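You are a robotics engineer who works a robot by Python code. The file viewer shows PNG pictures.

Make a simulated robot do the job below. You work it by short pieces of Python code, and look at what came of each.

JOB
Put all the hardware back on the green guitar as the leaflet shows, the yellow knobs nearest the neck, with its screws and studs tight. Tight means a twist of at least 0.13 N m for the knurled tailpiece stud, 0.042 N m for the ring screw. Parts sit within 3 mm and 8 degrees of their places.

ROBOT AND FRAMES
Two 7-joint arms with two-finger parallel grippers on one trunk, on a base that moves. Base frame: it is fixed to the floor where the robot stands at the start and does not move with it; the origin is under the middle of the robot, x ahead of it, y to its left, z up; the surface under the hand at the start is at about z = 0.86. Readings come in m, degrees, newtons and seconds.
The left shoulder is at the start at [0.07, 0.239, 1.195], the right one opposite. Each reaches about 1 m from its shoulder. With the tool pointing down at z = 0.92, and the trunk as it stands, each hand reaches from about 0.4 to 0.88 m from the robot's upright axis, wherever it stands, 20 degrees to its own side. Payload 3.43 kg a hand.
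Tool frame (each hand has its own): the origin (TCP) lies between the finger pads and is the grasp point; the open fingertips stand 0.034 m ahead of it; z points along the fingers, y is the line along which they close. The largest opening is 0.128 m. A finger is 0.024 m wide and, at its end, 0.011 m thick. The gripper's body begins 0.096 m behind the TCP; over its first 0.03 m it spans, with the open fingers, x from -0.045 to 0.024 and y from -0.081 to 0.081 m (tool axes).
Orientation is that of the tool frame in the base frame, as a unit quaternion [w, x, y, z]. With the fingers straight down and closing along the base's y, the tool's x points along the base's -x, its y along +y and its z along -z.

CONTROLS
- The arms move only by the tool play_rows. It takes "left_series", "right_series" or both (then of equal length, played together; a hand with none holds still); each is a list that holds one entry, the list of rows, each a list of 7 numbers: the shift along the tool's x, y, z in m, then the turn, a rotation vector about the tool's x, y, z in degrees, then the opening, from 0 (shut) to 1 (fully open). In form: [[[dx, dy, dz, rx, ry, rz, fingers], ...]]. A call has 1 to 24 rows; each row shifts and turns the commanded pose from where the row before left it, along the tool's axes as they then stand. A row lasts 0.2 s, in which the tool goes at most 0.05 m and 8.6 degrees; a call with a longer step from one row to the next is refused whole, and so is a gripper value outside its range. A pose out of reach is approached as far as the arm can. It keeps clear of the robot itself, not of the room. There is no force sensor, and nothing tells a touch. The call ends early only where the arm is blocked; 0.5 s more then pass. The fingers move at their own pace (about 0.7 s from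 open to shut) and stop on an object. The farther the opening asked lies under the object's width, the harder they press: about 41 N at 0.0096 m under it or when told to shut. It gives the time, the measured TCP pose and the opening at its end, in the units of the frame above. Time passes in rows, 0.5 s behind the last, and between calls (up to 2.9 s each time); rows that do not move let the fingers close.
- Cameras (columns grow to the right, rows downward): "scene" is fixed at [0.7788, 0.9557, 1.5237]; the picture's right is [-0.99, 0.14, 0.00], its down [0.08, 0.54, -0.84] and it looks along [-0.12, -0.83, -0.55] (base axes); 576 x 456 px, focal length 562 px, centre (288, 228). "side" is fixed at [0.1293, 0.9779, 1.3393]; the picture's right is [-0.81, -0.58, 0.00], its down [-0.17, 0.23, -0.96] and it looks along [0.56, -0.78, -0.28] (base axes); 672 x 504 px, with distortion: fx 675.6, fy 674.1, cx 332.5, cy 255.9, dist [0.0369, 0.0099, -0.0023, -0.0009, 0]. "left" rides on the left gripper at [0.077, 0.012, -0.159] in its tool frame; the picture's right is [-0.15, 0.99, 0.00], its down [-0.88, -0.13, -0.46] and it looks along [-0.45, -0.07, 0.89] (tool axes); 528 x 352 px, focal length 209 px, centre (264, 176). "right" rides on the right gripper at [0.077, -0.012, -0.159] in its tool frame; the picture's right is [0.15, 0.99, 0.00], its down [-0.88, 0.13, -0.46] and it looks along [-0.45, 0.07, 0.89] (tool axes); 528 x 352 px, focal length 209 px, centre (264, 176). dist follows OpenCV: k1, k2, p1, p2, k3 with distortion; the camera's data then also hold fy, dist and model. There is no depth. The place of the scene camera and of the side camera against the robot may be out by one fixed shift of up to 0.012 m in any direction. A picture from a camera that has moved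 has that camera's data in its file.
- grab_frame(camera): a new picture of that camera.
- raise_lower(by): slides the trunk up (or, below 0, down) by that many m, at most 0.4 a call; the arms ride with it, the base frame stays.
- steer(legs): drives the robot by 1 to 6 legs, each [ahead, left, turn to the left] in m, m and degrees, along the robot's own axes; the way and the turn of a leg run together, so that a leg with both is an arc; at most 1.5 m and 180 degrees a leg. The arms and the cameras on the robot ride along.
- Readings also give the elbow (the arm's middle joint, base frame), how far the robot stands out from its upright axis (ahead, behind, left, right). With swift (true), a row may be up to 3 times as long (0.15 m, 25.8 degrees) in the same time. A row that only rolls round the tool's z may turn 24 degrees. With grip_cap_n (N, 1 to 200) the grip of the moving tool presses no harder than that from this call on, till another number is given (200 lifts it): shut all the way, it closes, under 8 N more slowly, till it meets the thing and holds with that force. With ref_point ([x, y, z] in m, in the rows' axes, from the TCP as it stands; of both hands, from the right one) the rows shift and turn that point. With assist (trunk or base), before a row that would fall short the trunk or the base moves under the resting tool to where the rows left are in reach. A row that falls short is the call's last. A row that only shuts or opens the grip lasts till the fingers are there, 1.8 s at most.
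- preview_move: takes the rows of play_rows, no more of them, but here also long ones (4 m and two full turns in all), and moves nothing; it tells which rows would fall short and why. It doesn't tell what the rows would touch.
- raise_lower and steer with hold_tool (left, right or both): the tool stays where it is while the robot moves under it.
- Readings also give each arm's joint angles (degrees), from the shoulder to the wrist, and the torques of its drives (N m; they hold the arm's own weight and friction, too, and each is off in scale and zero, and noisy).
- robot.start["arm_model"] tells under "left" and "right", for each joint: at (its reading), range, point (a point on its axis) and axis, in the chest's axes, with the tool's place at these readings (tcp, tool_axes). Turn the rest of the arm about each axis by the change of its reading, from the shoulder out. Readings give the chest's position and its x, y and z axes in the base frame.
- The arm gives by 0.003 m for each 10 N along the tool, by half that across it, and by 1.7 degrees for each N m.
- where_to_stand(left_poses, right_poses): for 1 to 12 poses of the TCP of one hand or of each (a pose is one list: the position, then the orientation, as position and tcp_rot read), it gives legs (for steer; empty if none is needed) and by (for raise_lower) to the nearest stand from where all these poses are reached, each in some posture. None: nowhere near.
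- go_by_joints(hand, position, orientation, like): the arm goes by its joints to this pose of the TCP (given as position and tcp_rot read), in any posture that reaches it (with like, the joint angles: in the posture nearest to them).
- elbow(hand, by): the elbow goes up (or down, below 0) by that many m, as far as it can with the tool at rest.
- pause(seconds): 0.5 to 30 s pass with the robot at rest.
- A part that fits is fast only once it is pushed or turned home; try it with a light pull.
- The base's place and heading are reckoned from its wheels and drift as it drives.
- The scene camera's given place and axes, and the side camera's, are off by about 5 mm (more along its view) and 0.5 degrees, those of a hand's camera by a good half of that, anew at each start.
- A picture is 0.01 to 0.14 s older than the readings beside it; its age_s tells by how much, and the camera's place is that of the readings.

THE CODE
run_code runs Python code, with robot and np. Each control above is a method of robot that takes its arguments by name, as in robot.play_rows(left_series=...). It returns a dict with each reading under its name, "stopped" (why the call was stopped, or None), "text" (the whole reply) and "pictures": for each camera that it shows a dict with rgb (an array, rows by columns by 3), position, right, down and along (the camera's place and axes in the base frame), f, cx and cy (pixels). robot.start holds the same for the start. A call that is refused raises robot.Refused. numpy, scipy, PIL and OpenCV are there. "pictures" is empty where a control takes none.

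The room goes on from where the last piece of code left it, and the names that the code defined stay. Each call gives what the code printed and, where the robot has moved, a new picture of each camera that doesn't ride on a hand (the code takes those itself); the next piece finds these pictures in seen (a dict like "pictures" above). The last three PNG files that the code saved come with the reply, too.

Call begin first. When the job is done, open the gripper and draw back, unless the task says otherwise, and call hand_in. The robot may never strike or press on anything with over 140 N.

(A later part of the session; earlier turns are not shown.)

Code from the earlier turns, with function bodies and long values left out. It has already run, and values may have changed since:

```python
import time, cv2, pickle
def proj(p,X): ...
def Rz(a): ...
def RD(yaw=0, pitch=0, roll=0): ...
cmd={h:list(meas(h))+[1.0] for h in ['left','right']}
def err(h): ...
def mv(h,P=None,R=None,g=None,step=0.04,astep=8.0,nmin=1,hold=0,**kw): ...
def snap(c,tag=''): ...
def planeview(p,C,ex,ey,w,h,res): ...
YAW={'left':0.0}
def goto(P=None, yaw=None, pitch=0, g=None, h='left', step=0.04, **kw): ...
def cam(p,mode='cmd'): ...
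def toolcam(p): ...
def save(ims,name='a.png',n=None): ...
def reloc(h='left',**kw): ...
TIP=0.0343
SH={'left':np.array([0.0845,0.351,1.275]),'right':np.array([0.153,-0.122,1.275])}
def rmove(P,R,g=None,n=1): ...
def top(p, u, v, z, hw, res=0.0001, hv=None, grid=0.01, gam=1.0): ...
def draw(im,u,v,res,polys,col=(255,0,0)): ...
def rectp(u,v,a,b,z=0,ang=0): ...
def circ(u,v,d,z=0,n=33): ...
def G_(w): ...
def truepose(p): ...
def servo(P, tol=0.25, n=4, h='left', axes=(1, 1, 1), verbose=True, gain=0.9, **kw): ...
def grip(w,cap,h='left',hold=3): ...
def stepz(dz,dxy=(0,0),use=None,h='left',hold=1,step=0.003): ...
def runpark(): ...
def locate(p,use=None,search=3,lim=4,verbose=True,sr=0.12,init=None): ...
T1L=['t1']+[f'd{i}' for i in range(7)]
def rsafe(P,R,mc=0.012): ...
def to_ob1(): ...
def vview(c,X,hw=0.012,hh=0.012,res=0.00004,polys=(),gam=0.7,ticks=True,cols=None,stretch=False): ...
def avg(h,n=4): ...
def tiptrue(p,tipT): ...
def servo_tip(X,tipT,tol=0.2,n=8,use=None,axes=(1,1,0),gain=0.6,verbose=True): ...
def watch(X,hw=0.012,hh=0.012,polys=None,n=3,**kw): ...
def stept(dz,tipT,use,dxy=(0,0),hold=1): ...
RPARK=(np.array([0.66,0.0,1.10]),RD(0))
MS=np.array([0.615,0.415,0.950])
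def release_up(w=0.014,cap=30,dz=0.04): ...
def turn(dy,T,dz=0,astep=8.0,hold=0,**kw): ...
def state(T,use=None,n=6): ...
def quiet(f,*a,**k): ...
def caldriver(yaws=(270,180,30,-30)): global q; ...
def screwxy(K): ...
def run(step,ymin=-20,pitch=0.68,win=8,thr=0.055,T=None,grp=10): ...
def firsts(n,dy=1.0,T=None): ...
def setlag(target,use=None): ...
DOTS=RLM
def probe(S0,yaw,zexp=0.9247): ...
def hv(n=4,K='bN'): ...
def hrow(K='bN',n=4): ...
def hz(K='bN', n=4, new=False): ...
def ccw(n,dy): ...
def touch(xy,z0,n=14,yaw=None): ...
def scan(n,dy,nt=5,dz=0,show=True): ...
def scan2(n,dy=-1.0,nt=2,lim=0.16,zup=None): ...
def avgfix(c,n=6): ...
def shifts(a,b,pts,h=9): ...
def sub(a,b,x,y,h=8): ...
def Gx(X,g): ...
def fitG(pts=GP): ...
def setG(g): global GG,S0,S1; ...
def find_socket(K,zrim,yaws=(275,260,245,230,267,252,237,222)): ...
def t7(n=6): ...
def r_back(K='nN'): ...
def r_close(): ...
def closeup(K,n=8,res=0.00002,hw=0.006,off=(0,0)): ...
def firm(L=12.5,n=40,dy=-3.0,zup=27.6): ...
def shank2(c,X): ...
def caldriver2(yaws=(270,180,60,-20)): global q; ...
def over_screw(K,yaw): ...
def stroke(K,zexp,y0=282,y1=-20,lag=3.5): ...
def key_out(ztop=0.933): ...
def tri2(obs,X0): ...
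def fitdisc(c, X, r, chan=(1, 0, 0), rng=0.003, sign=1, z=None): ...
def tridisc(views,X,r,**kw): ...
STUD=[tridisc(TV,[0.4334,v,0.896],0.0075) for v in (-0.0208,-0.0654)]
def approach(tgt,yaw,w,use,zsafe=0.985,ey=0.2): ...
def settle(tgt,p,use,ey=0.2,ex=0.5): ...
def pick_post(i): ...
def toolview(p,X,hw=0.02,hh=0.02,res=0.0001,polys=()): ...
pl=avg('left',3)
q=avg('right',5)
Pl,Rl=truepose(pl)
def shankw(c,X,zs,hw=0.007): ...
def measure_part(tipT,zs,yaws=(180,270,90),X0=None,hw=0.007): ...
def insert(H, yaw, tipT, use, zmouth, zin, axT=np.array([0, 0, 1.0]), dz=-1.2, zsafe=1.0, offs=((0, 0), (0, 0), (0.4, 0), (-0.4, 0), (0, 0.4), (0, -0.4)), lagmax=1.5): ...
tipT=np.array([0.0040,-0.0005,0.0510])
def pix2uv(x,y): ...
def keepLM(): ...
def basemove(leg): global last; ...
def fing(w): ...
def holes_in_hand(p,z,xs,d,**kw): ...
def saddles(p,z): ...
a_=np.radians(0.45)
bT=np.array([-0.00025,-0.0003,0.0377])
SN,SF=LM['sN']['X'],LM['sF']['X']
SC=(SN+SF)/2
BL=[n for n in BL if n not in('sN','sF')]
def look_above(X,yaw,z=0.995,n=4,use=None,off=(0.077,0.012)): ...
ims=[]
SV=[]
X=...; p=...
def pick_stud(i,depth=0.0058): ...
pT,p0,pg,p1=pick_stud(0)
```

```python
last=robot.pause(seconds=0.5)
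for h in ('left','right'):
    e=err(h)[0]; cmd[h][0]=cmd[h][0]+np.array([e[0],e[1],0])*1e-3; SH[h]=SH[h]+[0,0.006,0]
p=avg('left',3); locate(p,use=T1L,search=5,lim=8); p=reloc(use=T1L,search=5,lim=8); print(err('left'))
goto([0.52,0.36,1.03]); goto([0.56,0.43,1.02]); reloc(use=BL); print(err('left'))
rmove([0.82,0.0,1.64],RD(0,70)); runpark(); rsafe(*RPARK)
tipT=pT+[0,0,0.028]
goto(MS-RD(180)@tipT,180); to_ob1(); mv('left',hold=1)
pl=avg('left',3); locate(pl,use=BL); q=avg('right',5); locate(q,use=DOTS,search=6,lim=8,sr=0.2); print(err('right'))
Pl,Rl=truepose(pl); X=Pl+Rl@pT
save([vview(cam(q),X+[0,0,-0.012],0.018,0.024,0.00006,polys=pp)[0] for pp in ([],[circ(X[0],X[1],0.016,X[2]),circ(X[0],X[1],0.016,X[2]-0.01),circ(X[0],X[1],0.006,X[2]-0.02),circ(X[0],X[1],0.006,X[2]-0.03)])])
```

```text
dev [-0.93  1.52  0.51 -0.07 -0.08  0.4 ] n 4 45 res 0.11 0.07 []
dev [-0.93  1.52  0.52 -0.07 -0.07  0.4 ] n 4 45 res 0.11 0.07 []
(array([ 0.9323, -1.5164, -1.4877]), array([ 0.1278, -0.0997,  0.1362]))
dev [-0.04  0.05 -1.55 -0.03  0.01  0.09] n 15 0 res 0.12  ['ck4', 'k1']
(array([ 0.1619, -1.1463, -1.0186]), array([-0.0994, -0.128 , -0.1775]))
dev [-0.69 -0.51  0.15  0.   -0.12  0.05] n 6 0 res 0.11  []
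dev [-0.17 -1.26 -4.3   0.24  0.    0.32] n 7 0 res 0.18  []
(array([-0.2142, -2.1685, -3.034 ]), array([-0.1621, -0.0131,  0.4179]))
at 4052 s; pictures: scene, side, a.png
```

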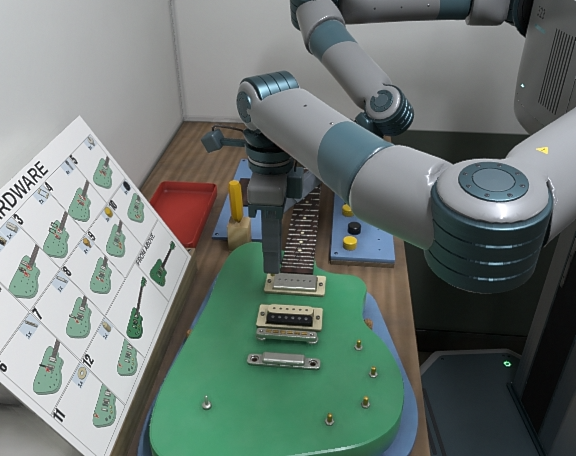

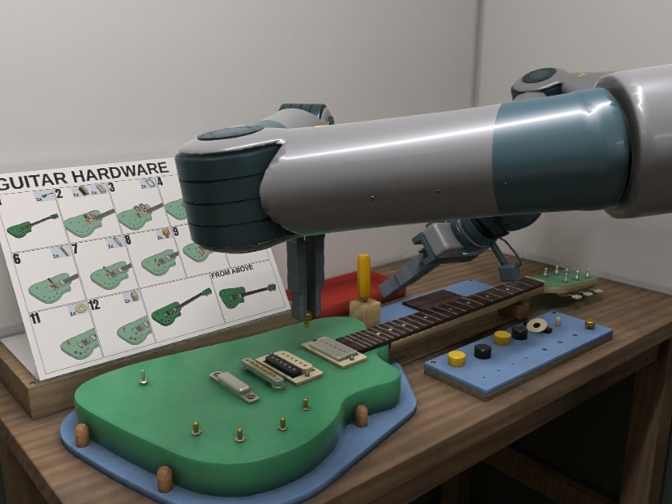

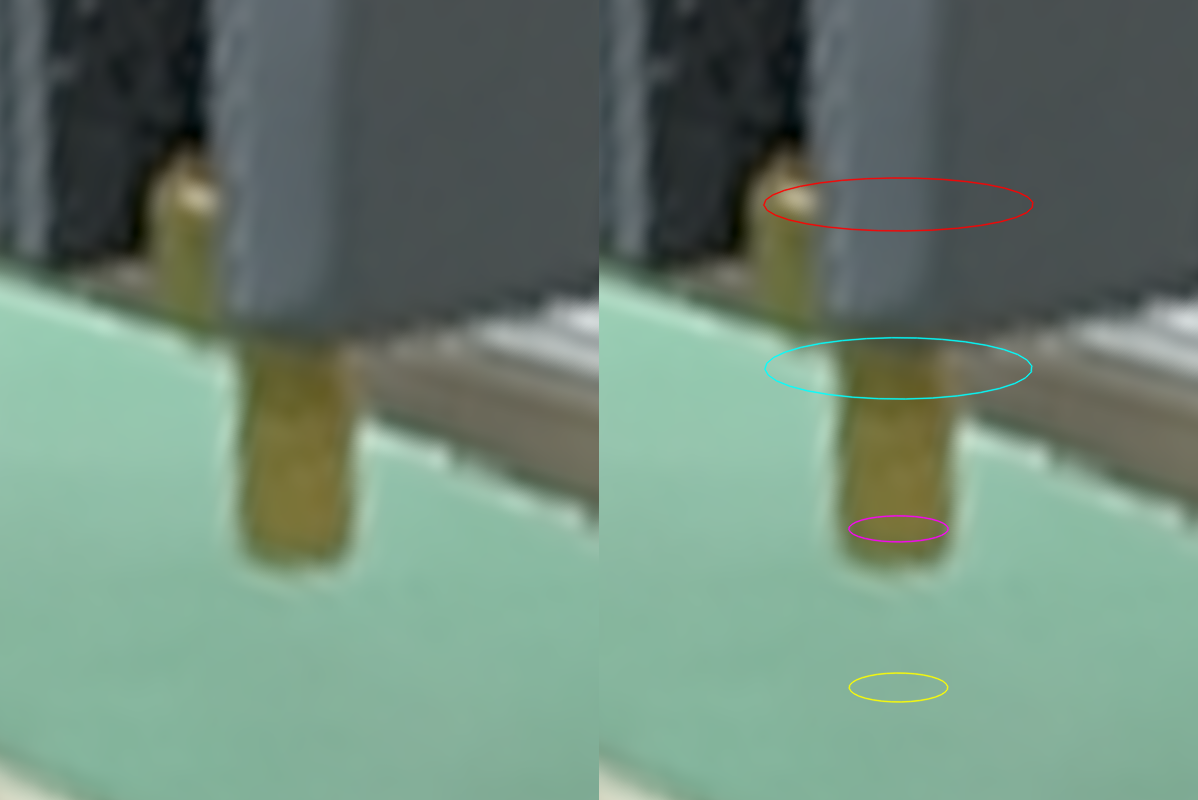

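```python
tipT=pT+[0,0,0.022]
s,t=measure_part(tipT,[0.002,0.004,0.006],X0=MS+[0,0,-0.002])
goto([0.66,0.42,1.03],180)
q2=avg('right',6); q2['dev']=q['dev']; print(cam(q2)['position'],proj(cam(q2),SC))
pl_=[rectp(SC[0],SC[1],0.099,0.018,0.9255),rectp(SC[0],SC[1],0.058,0.018,0.9345)]
SDn=avgfix('side',10)
save([vview(cam(q2),SC,0.06,0.025,0.0001,polys=pl_)[0],np.uint8(cv2.resize(SDn[360:410,195:290],None,fx=12,fy=12,interpolation=cv2.INTER_CUBIC).clip(0,255))],name='b.png',n=1)
```

```text
180 [[-0.45, 7.18], [-0.46, 7.04], [-0.52, 7.22]]
270 [[-0.57, 6.9], [-0.56, 7.31], [-0.62, 7.05]]
90 [[0.12, 6.85], [0.1, 7.16], [0.14, 7.2]]
corr [ 0.01 -0.43 -0.23] slope [0.005 0.014 0.003]
[0.4449 0.1875 1.0349] [[529.1081 109.8064]]
at 4066 s; pictures: scene, side, a.png, b.png
```

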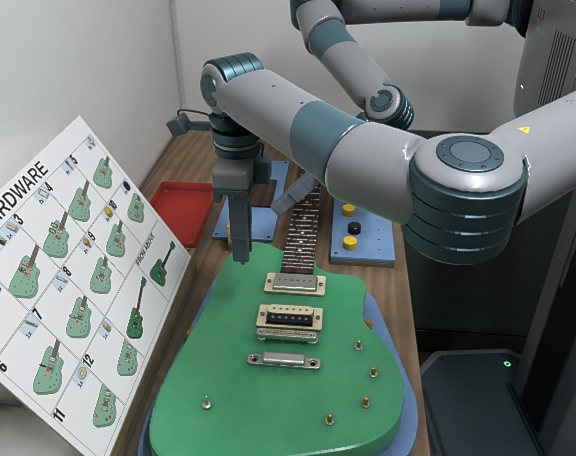

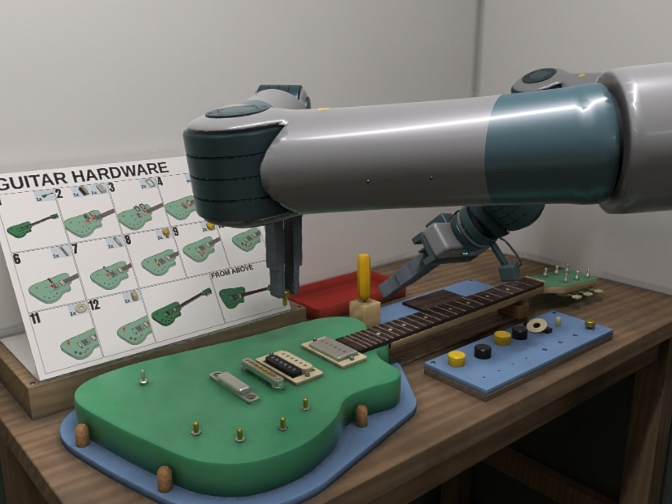

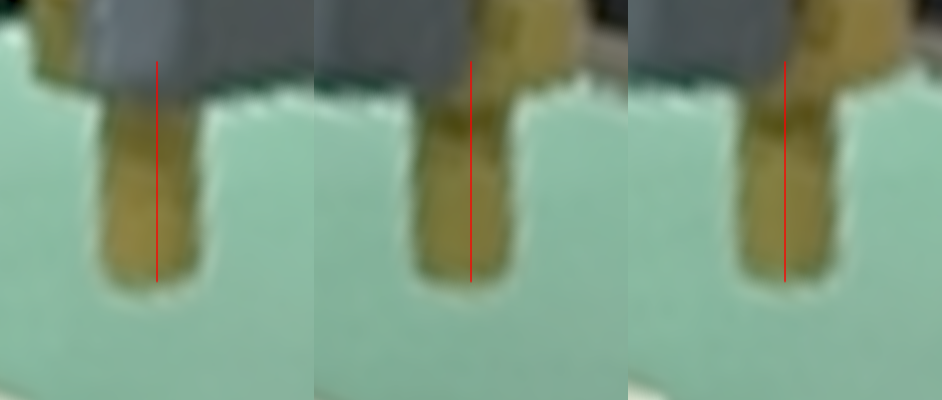

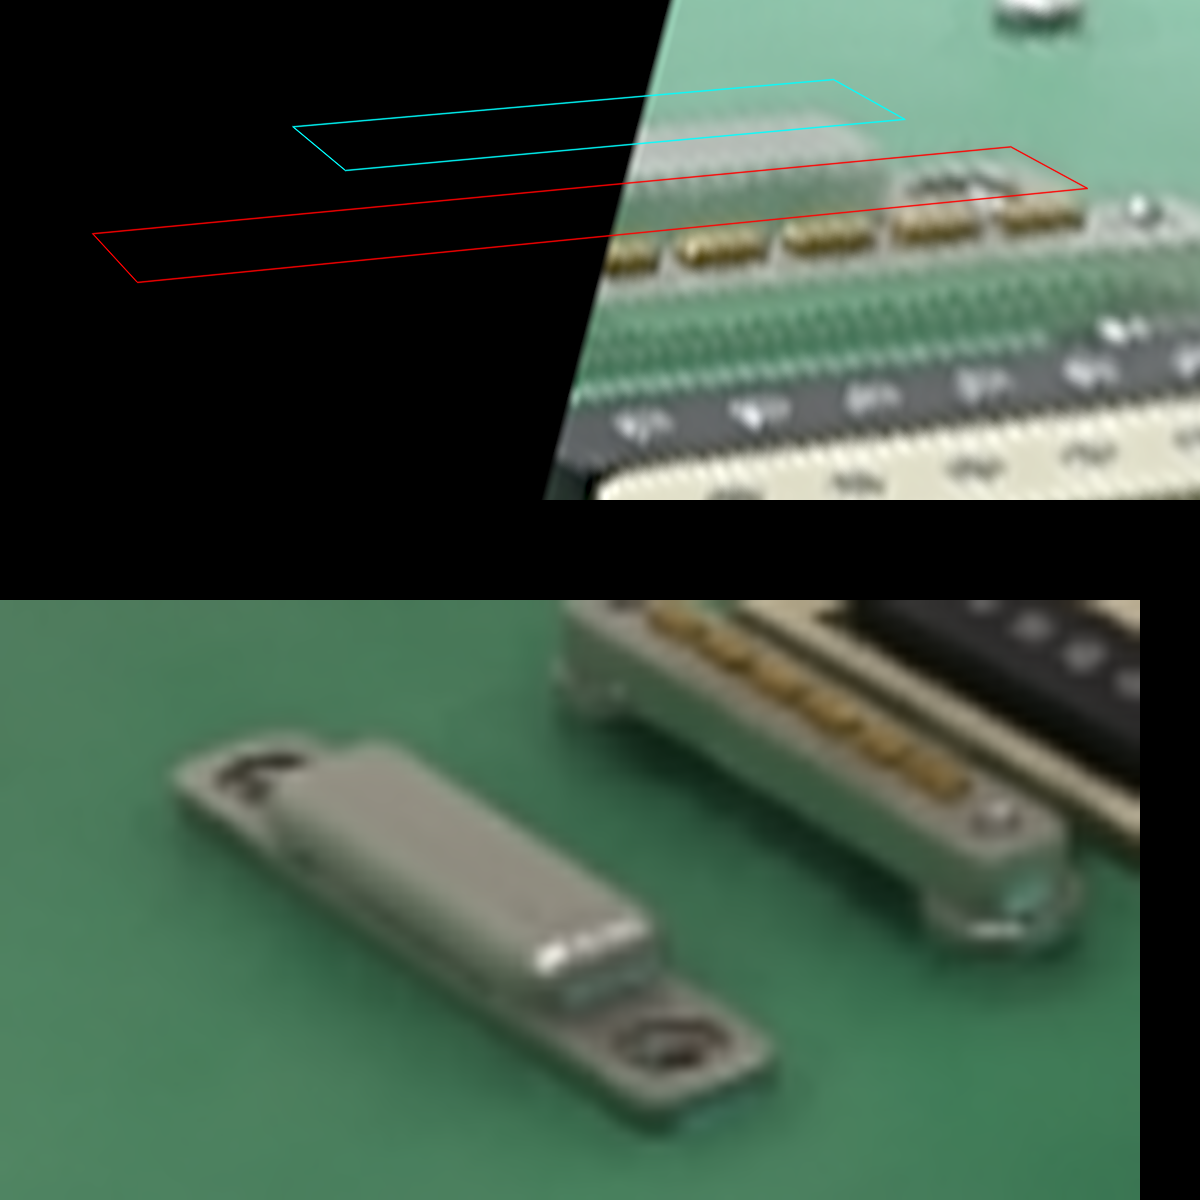

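```python
tipT=tipT+np.r_[s[:2]*1e-3,0]; print(tipT)
ok,p=insert(SF,180,tipT,BL,0.9245,0.9100,dz=-1.0,lagmax=1.7,offs=((0,0),)); print(ok)
save([vview(cam(p),SF,0.035,0.035,0.0001)[0],watch(SF+[0,0,0.01],0.035,0.035,res=0.0001)])
```

```text
[ 0.0001 -0.0005  0.0511]
dev [-1.81 -0.99  0.16  0.02 -0.2   0.08] n 18 0 res 0.11  ['ck4', 'zc4', 'zc5']
[-0.77  1.12 -0.  ] [-0.74  0.21 -0.  ] [ 0.04  0.09 -0.  ] 
tip [0.6223 0.5626 0.9259] lag [ 0.6   0.07 -0.11] w 0.0157
tip [0.6225 0.5626 0.9252] lag [0.8  0.07 0.19] w 0.0157
tip [0.6227 0.5627 0.9236] lag [ 0.95  0.14 -0.36] w 0.0157
tip [0.6227 0.5627 0.9232] lag [0.93 0.15 0.24] w 0.0157
tip [0.6227 0.5617 0.9212] lag [ 0.98 -0.81 -0.76] w 0.0157
tip [0.6228 0.5618 0.921 ] lag [ 1.01 -0.75 -0.  ] w 0.0157
tip [0.6223 0.5618 0.9199] lag [ 0.52 -0.7  -0.15] w 0.0157
tip [0.6221 0.5618 0.9179] lag [ 0.38 -0.71 -1.05] w 0.0157
tip [0.6221 0.5618 0.9175] lag [ 0.31 -0.76 -0.51] w 0.0157
tip [0.6223 0.562  0.917 ] lag [ 0.58 -0.54 -0.01] w 0.0157
tip [0.622  0.5618 0.9158] lag [ 0.28 -0.67 -0.21] w 0.0157
tip [0.6221 0.5619 0.9142] lag [ 0.36 -0.62 -0.76] w 0.0158
tip [0.6222 0.562  0.914 ] lag [ 0.45 -0.56  0.01] w 0.0157
tip [0.6219 0.5618 0.9129] lag [ 0.17 -0.75 -0.08] w 0.0157
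tip [0.6221 0.562  0.9129] lag [ 0.36 -0.49  0.86] w 0.0157
tip [0.6222 0.562  0.913 ] lag [ 0.41 -0.52  1.99] w 0.0157
False
at 4081 s; pictures: scene, side, a.png
```

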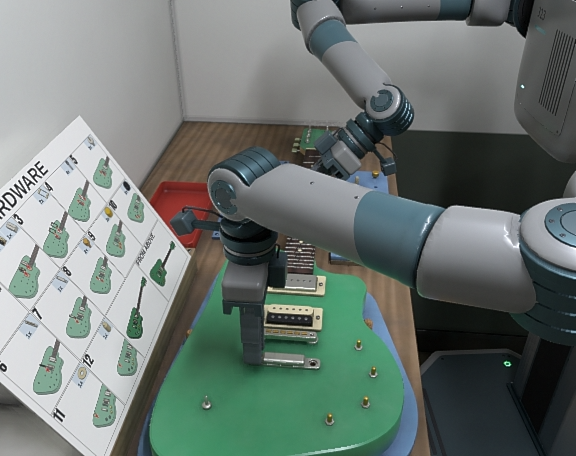

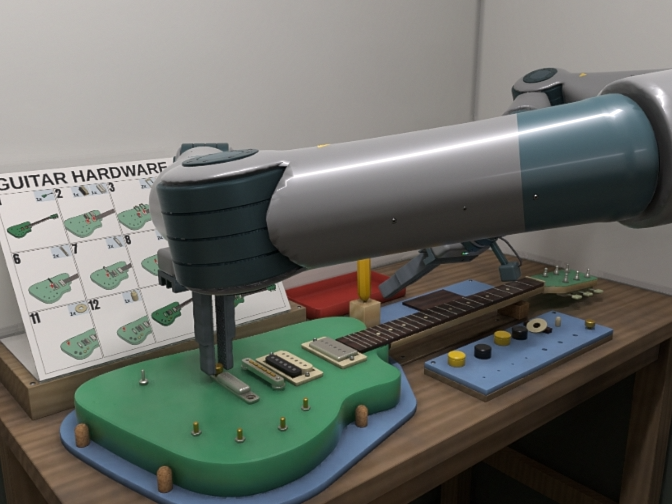

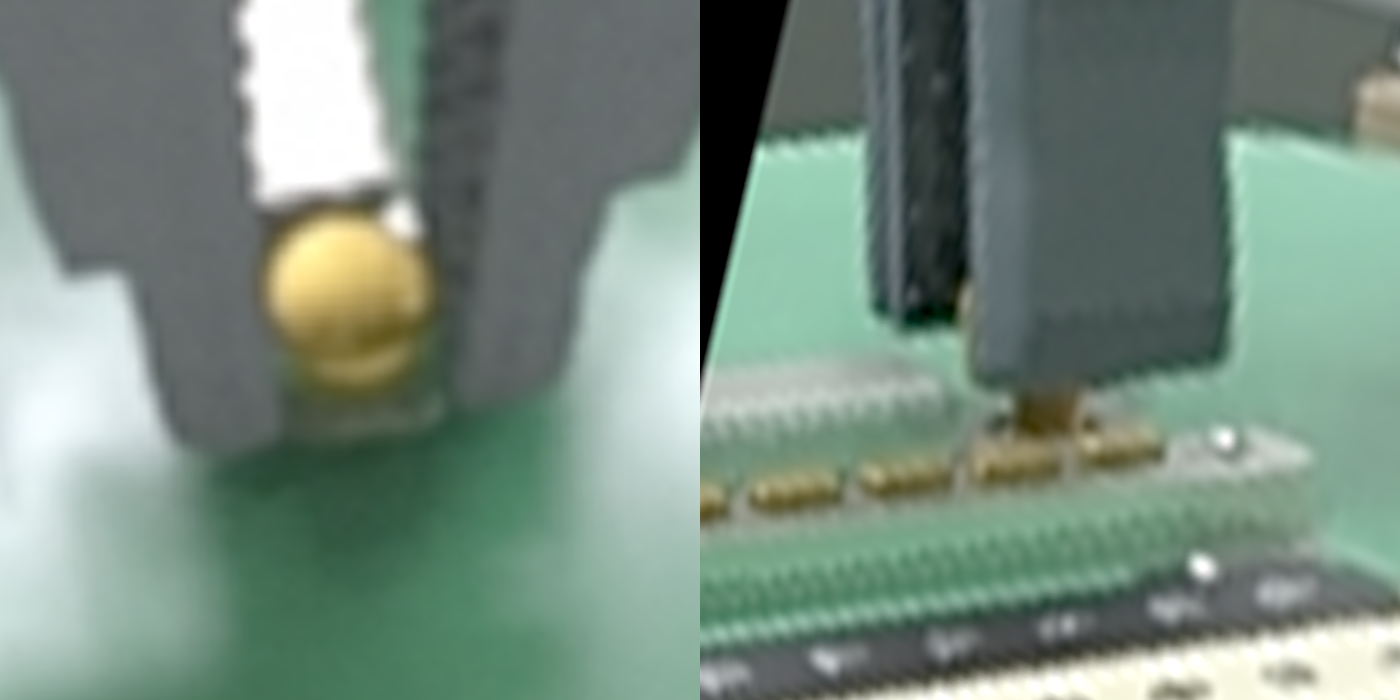

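```python
ims=[]; zfing=truepose(p)[0][2]; print(zfing); state.d=p['dev'].copy()
stept(0.5,tipT,BL)
def sview(X,n=3): return watch(np.array([X[0],X[1],0.931]),0.03,0.016,res=0.0001,n=n)
for k in range(8):
    turn(-25,tipT,dz=-0.07,hold=1); pp=snap('left'); quiet(locate,pp,use=BL,verbose=False); t_=tiptrue(pp,tipT)
    print(YAW['left'],t_,((t_-cmd['left'][0]-cmd['left'][1]@tipT)*1000).round(1),round(t7(4),3),last['left_gripper_width']); ims.append(sview(SF))
    if t7(3)<-0.15: break
save(ims,n=2)
```

```text
0.964110779890984
tip [0.6222 0.562  0.913 ] lag [ 0.43 -0.52  1.49] w 0.0157
155 [0.6225 0.562  0.9136] [ 0.7 -0.6  2.1] -0.018 0.0158
130 [0.6232 0.562  0.915 ] [ 1.5 -0.5  3.7] -0.018 0.0158
105 [0.6232 0.5617 0.9141] [ 1.4 -0.9  2.8] -0.071 0.0158
80 [0.6231 0.5614 0.9141] [ 1.4 -1.1  2.9] -0.06 0.0157
55 [0.6229 0.5611 0.9143] [ 1.1 -1.4  3.1] -0.038 0.0157
30 [0.6227 0.561  0.914 ] [ 0.9 -1.5  2.9] -0.093 0.0157
5 [0.6223 0.5612 0.914 ] [ 0.5 -1.3  3. ] 0.017 0.0159
-20 [0.6231 0.561  0.9142] [ 1.4 -1.5  3.3] -0.08 0.0159
at 4113 s; pictures: scene, side, a.png
```

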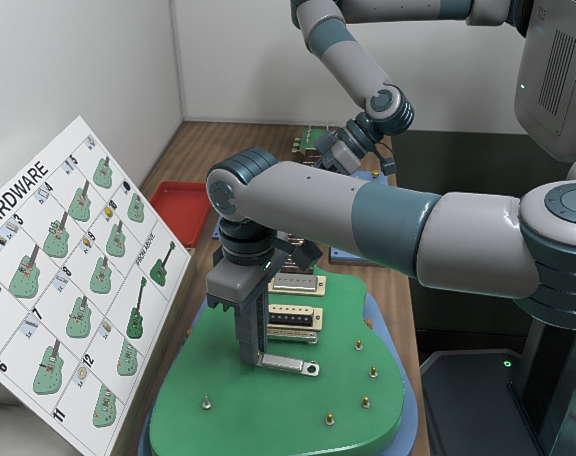

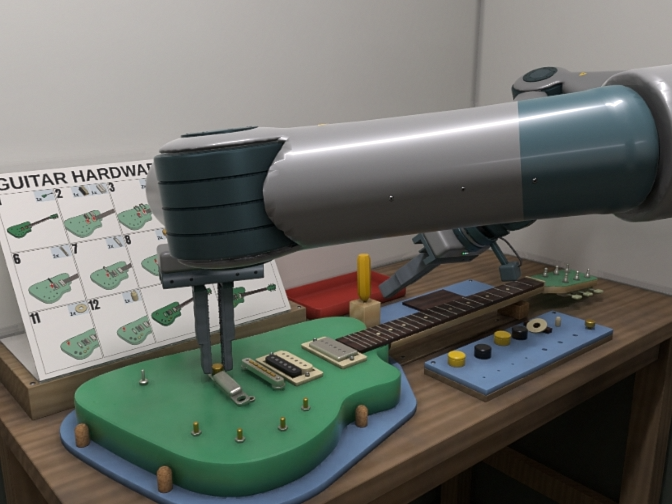

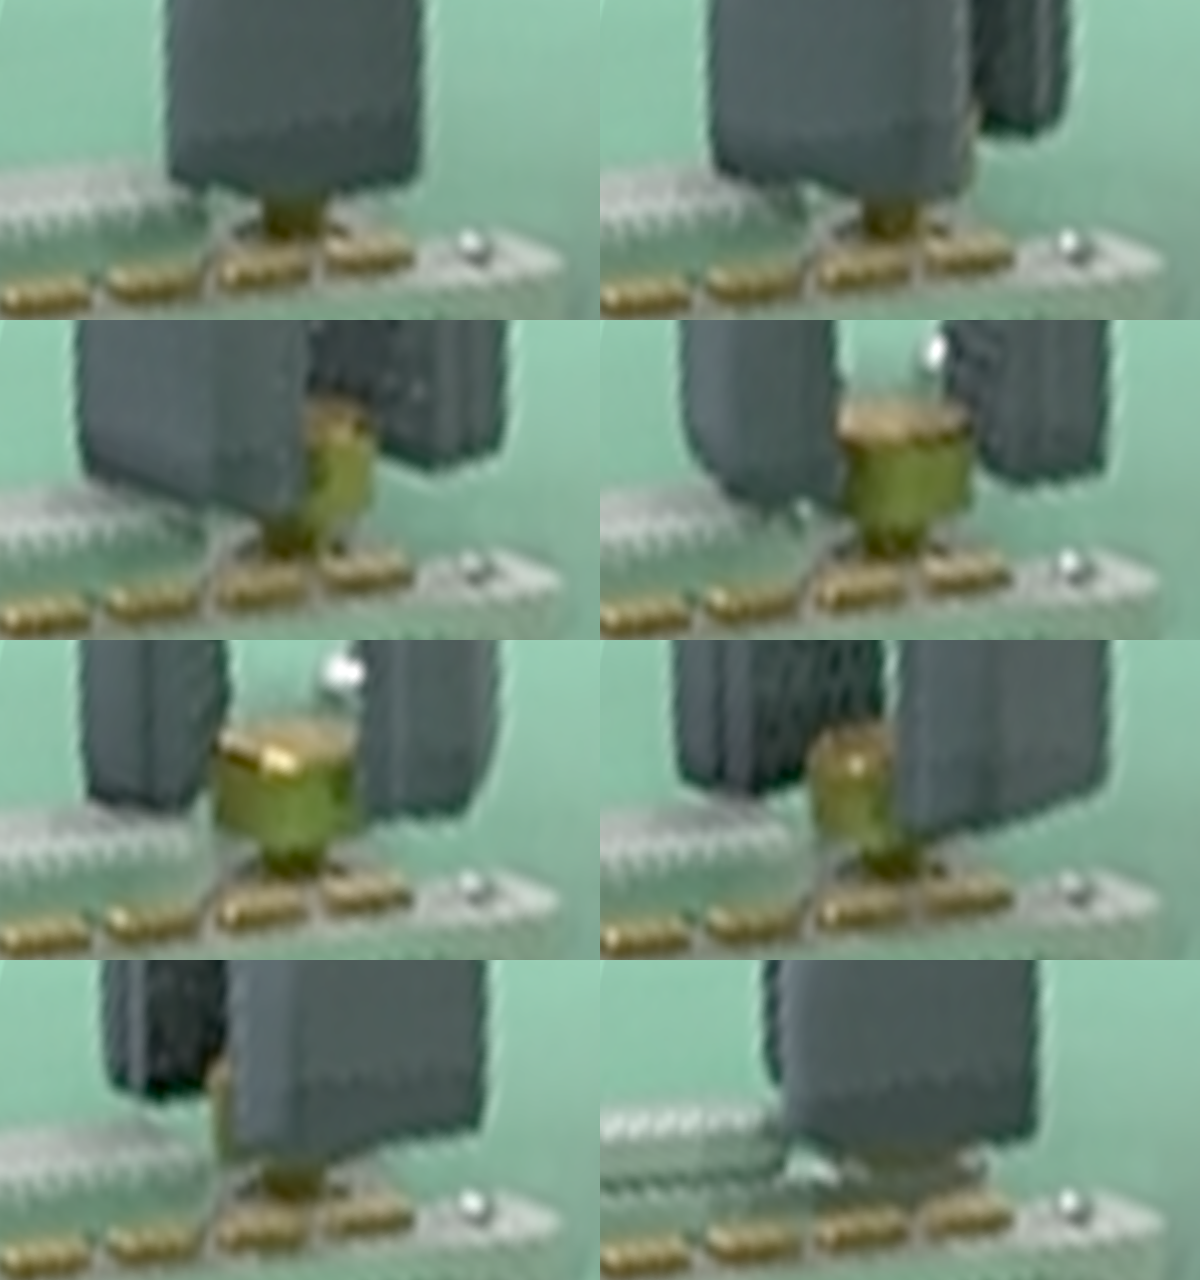

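```python
def zoomfix():
    a=avgfix('side',6); b=avgfix('scene',6)
    return [np.uint8(cv2.resize(a[350:415,195:290],None,fx=8,fy=8,interpolation=cv2.INTER_CUBIC).clip(0,255)),np.uint8(cv2.resize(b[325:390,235:330],None,fx=8,fy=8,interpolation=cv2.INTER_CUBIC).clip(0,255))]
pp=avg('left',4); locate(pp,use=BL)
im=top(pp,SC[0],SC[1],0.924,0.065,0.00017,hv=0.04); draw(im,SC[0],SC[1],0.00017,[rectp(SC[0],SC[1],0.099,0.018),circ(*SN[:2],0.007),circ(*SF[:2],0.007)])
save(zoomfix()+[im,watch(np.array([SF[0]-0.015,SF[1],0.931]),0.038,0.025,res=0.0001,n=5)],n=2)
```

```text
dev [ 1.39 -1.5   3.38 -0.04 -0.    0.11] n 19 0 res 0.12  []
at 4113 s; pictures: a.png
```

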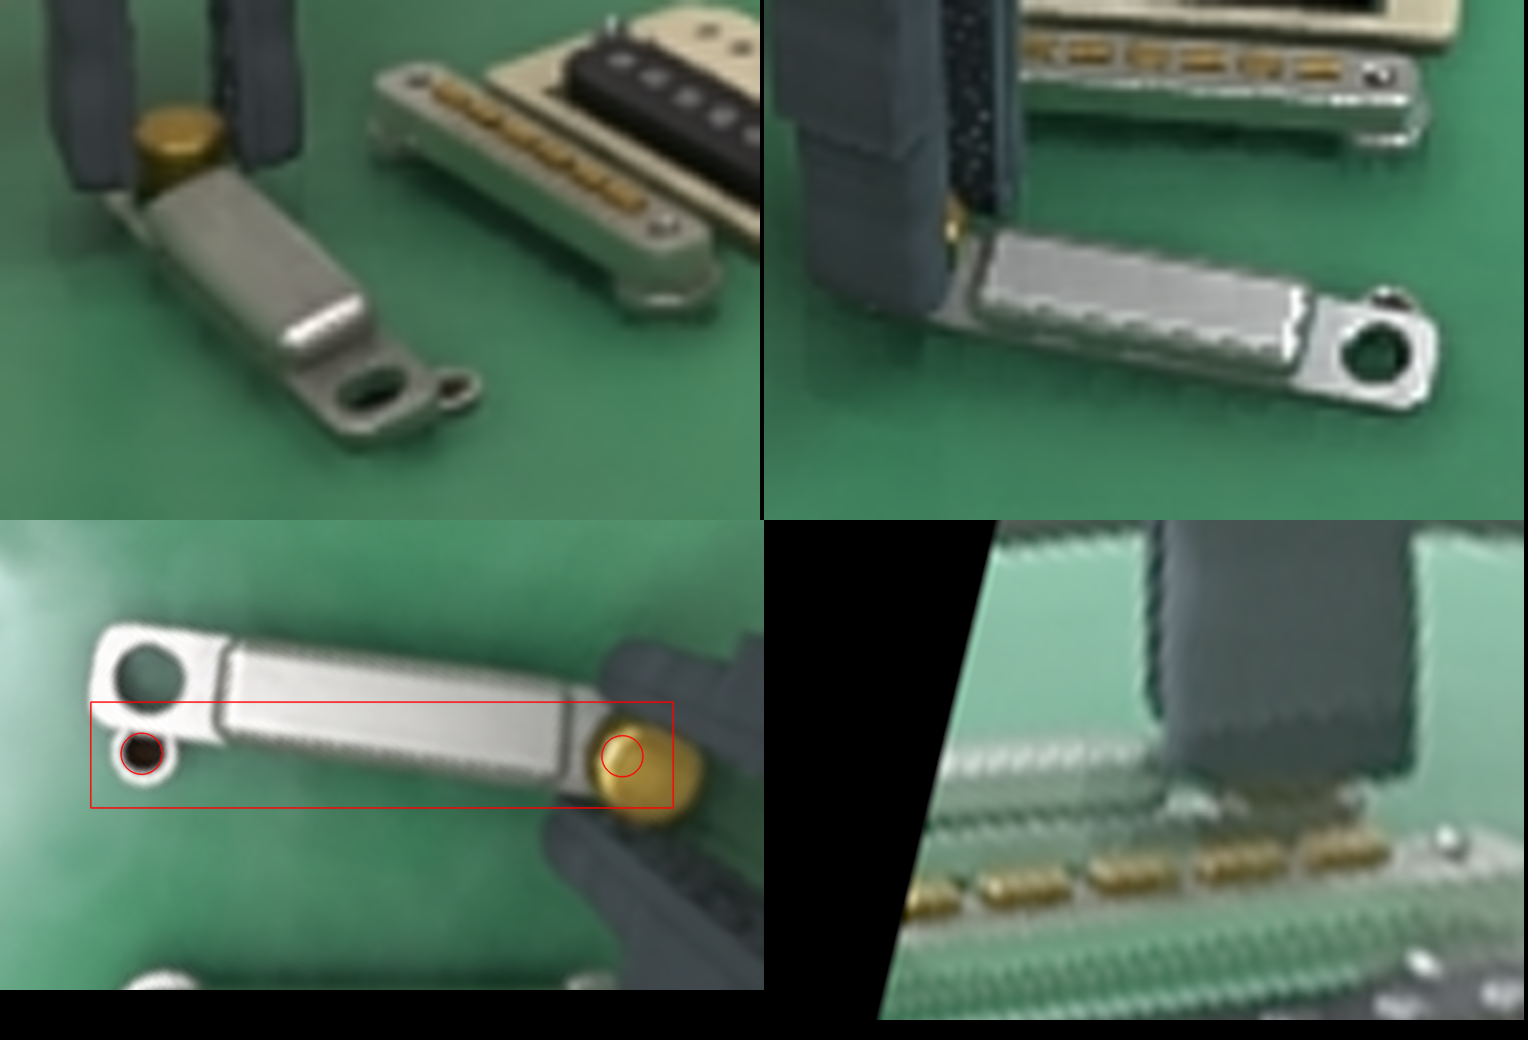

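```python
stept(2.5,tipT,BL); turn(18,tipT,astep=3,hold=1)
grip(0.021,30); mv('left',cmd['left'][0]+[0,0,0.012],step=0.003); mv('left',cmd['left'][0]+[0,0,0.03],step=0.01); grip(0.07,30)
def tview(yaw=0,X=None):
    pp=look_above(SC if X is None else X,yaw,z=0.99,off=(0.04,0.0))
    im=top(pp,SC[0],SC[1],0.924,0.065,0.00017,hv=0.04); draw(im,SC[0],SC[1],0.00017,[rectp(SC[0],SC[1],0.099,0.018),circ(*SN[:2],0.007),circ(*SF[:2],0.007)]); return im,pp
im,pp=tview()
save(zoomfix()+[im,watch(np.array([SF[0]-0.015,SF[1],0.931]),0.038,0.025,res=0.0001,n=5)],n=2)
```

```text
tip [0.6232 0.561  0.9144] lag [ 1.42 -1.51  0.95] w 0.0159
width 0.021
width 0.0698
dev [2.03 0.15 1.59 0.22 0.16 0.32] n 19 0 res 0.06  []
at 4121 s; pictures: scene, side, a.png
```

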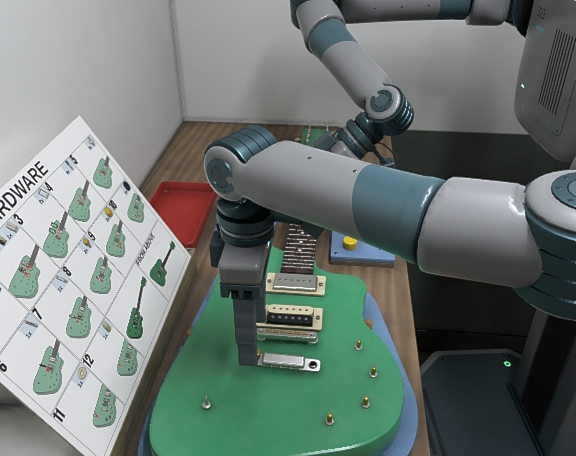

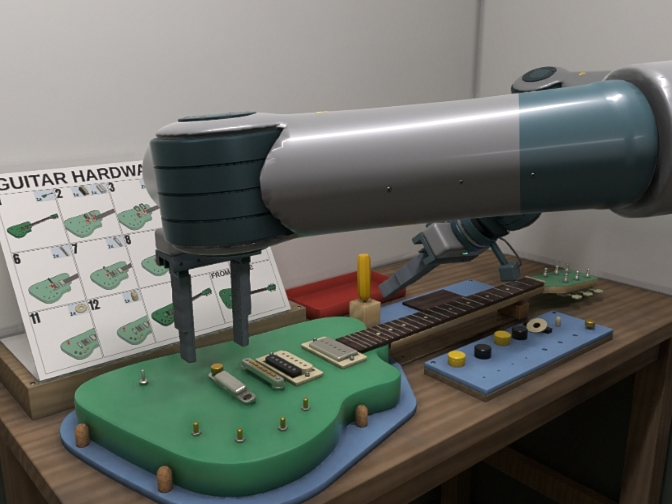

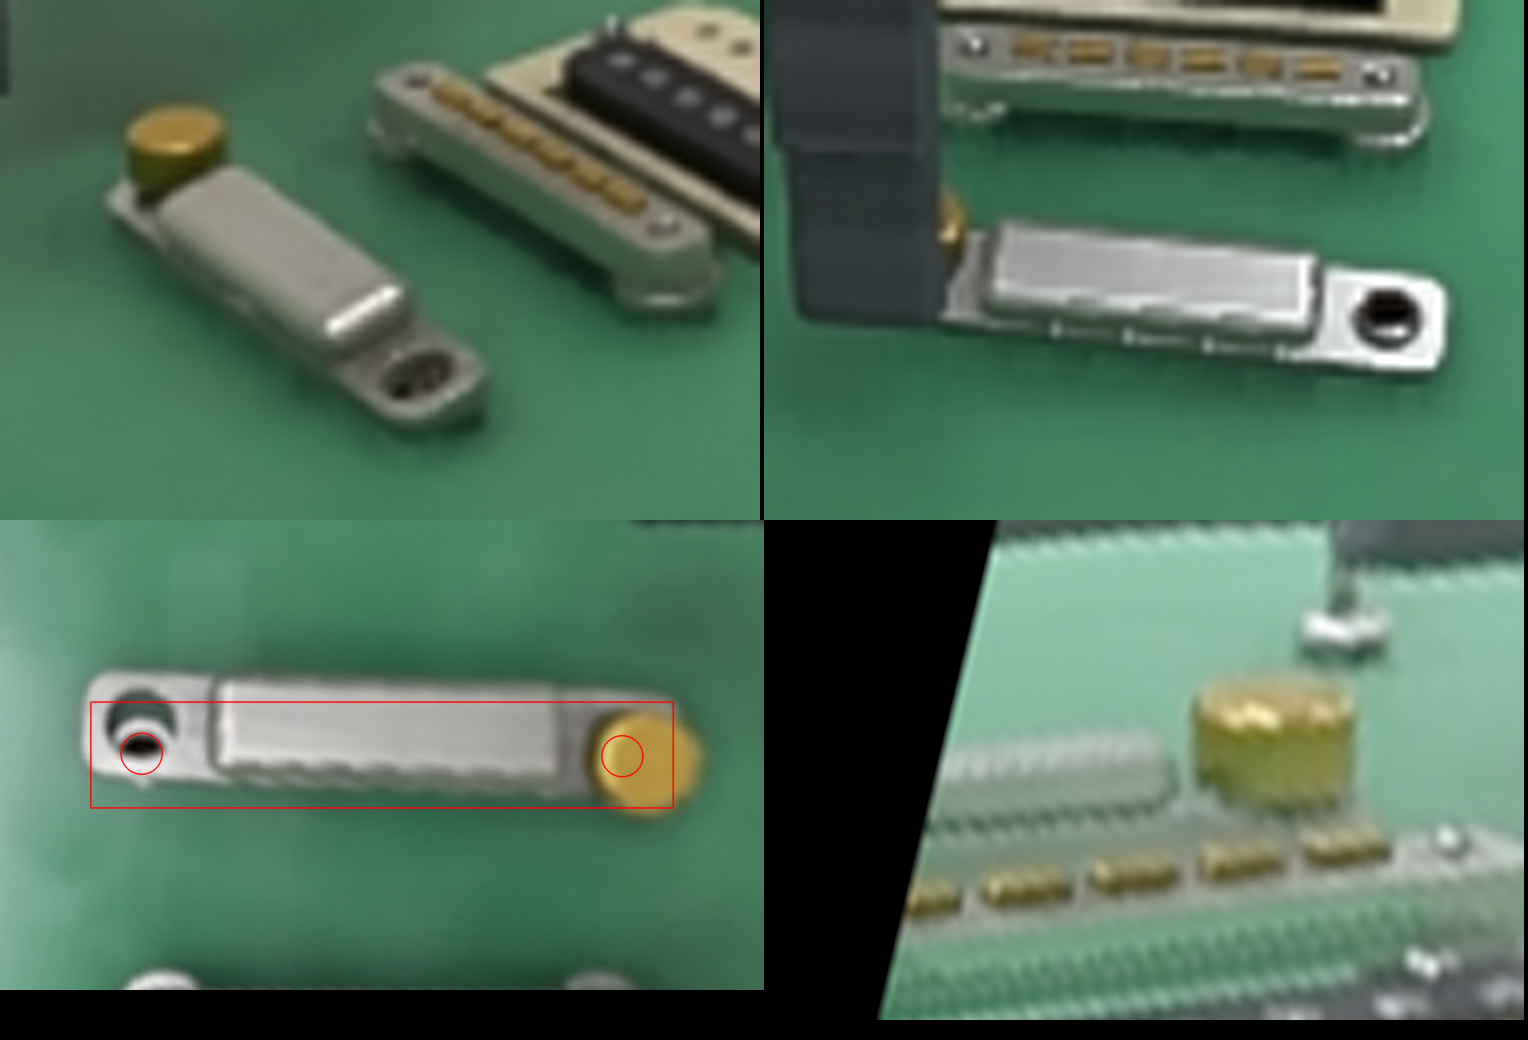

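```python
cur=np.array([SC[0]-0.0008,SC[1]+0.0034,0.9262]); tgt=np.array([cur[0],cur[1]+0.0003,0.9252+TIP])
goto([tgt[0],tgt[1],0.99],-2,g=G_(0.028)); reloc(use=BL)
mv('left',tgt+[0,0,0.012],step=0.006,hold=1); p=servo(tgt+[0,0,0.012],n=4,tol=0.4,use=BL,gain=0.7,verbose=False)
for k in range(4):
    p=stepz(-2.8,use=BL); assert p['dev'][2]<2.5
p0=settle(tgt,p,BL,ey=0.4,ex=0.8)
grip(0,20); pg=avg('left',4); locate(pg,use=BL); Pg,Rg=truepose(pg); zt=Pg[2]-0.9262
im=np.ascontiguousarray(planeview(toolcam(pg),np.array([0,0,zt]),np.array([1.,0,0]),np.array([0,1.,0]),0.12,0.03,0.0001))
for x in (41,): cv2.circle(im,(600+x*10,150),58,(255,0,0),1)
save([im]+zoomfix()[:1],n=1)
```

```text
dev [-0.36 -0.61  0.05  0.23 -0.09  0.33] n 21 0 res 0.09  []
cmd [0.5816 0.5642 0.9692] true [0.5812 0.5657 0.9693] dev [-0.35  1.49  0.06  0.15 -0.05  0.3 ] w 0.0285
cmd [0.5816 0.5642 0.9664] true [0.5816 0.5658 0.9665] dev [ 0.04  1.56  0.05  0.15 -0.13  0.29] w 0.0285
cmd [0.5816 0.5642 0.9636] true [0.5818 0.5658 0.9636] dev [ 0.26  1.58  0.03  0.12 -0.04  0.3 ] w 0.0285
cmd [0.5816 0.5642 0.9608] true [0.5818 0.5659 0.9612] dev [ 0.21  1.71  0.35  0.12 -0.1   0.31] w 0.0285
e [-0.01 -0.16  0.47] 2
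width 0.0188
dev [-0.02  1.5   0.28 -0.02 -0.04  0.28] n 18 0 res 0.09  []
at 4130 s; pictures: scene, side, a.png
```

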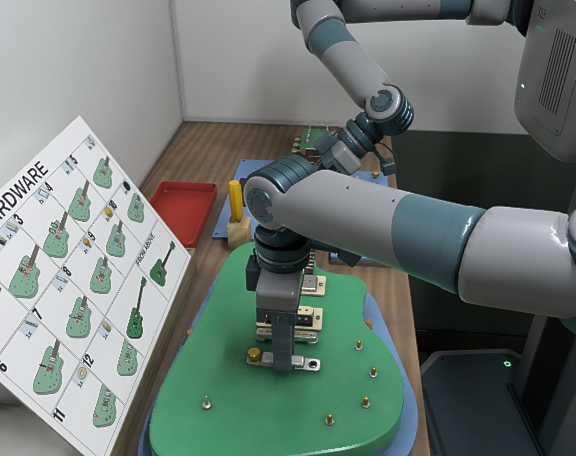

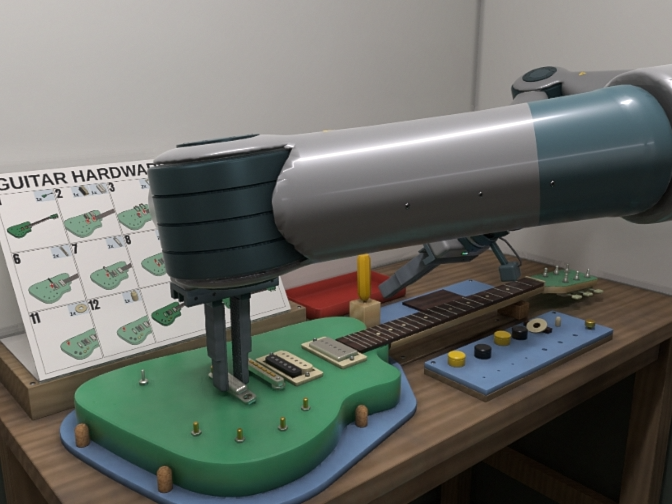

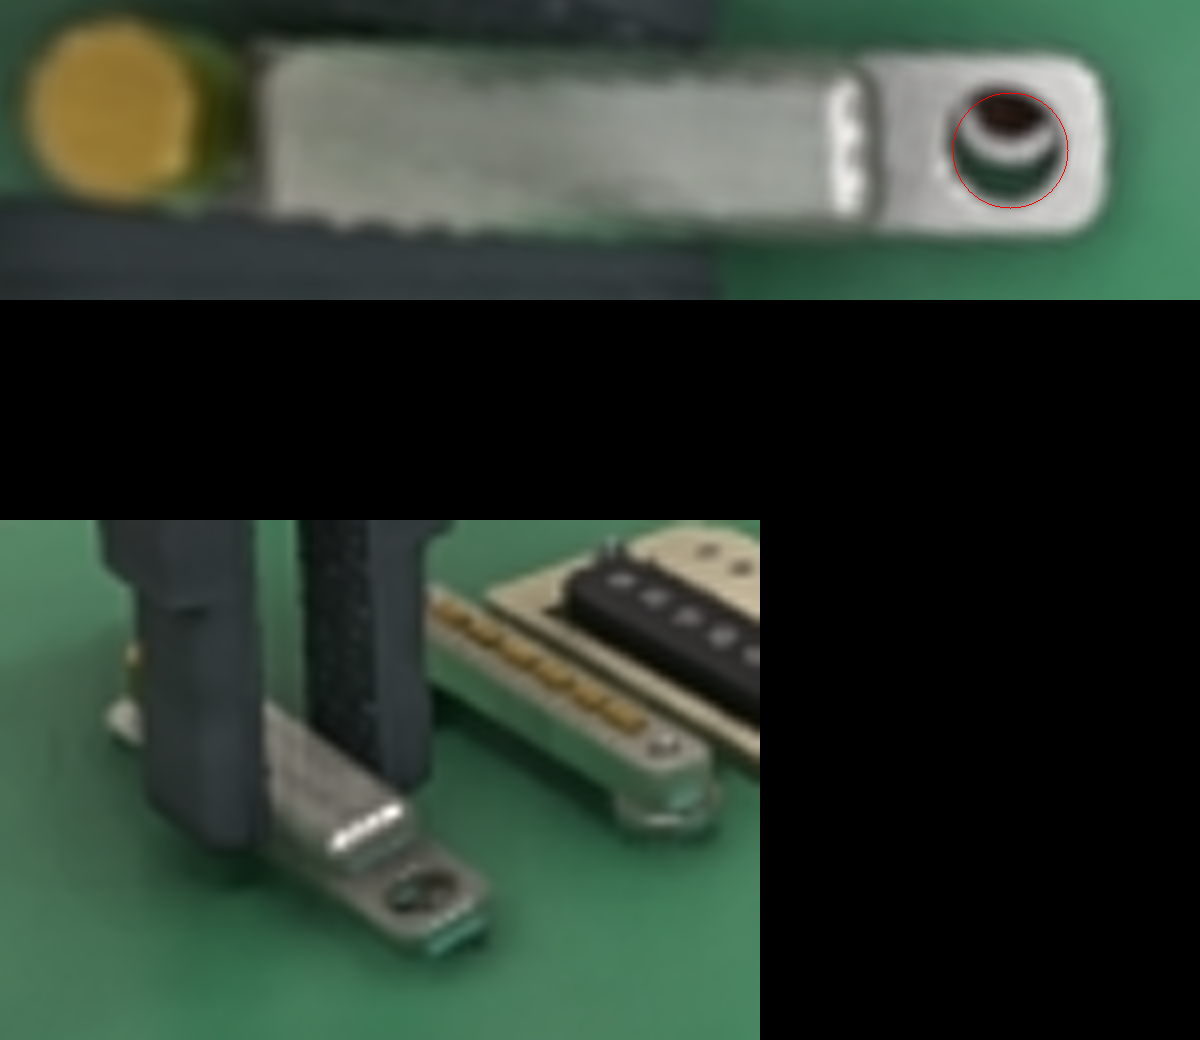

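```python
bT=np.array([-0.0003,-0.0005,zt]); hN=bT+0.041*np.array([np.cos(a_),np.sin(a_),0]); hF=bT-0.041*np.array([np.cos(a_),np.sin(a_),0])
R1=Rz(2.0)@cmd['left'][1]; Pn=np.array([SC[0],SC[1],0])-R1@bT-pg['dev'][:3]*1e-3; Pn[2]=cmd['left'][0][2]+0.0003
mv('left',Pn,R1,step=0.0008,hold=1); YAW['left']=0; grip(0,30)
p=servo_tip(SC,bT,use=BL,tol=0.25,n=6); P_,R_=truepose(p); print((P_+R_@hN-SN)*1000,(P_+R_@hF-SF)*1000,p['dev'])
def hview(p):
    im=np.ascontiguousarray(planeview(toolcam(p),np.array([0,0,zt]),np.array([1.,0,0]),np.array([0,1.,0]),0.12,0.03,0.0001)); return im
im1=hview(avg('left',3))
for k in range(8):
    p=stept(-0.8,bT,BL)
    if k==0: l0=p['lag'][2]
    if p['lag'][2]>l0+1.8: break
save([im1,hview(avg('left',3))]+zoomfix()[:1],n=1)
```

```text
width 0.0175
[-0.08  0.04 -0.  ] 
[-0.0478  0.0544  4.4872] [ 0.2148 -0.129   4.1058] [ 0.1612  1.525  -0.5095 -0.113   0.1672  0.0272]
tip [0.5818 0.562  0.9256] lag [0.03 1.58 0.17] w 0.0175
tip [0.582  0.562  0.9249] lag [0.14 1.59 0.32] w 0.0175
tip [0.582  0.562  0.9248] lag [0.17 1.57 0.98] w 0.0175
tip [0.582  0.5619 0.9247] lag [0.21 1.49 1.67] w 0.0175
tip [0.582  0.5619 0.9245] lag [0.23 1.42 2.3 ] w 0.0174
at 4135 s; pictures: scene, side, a.png
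```

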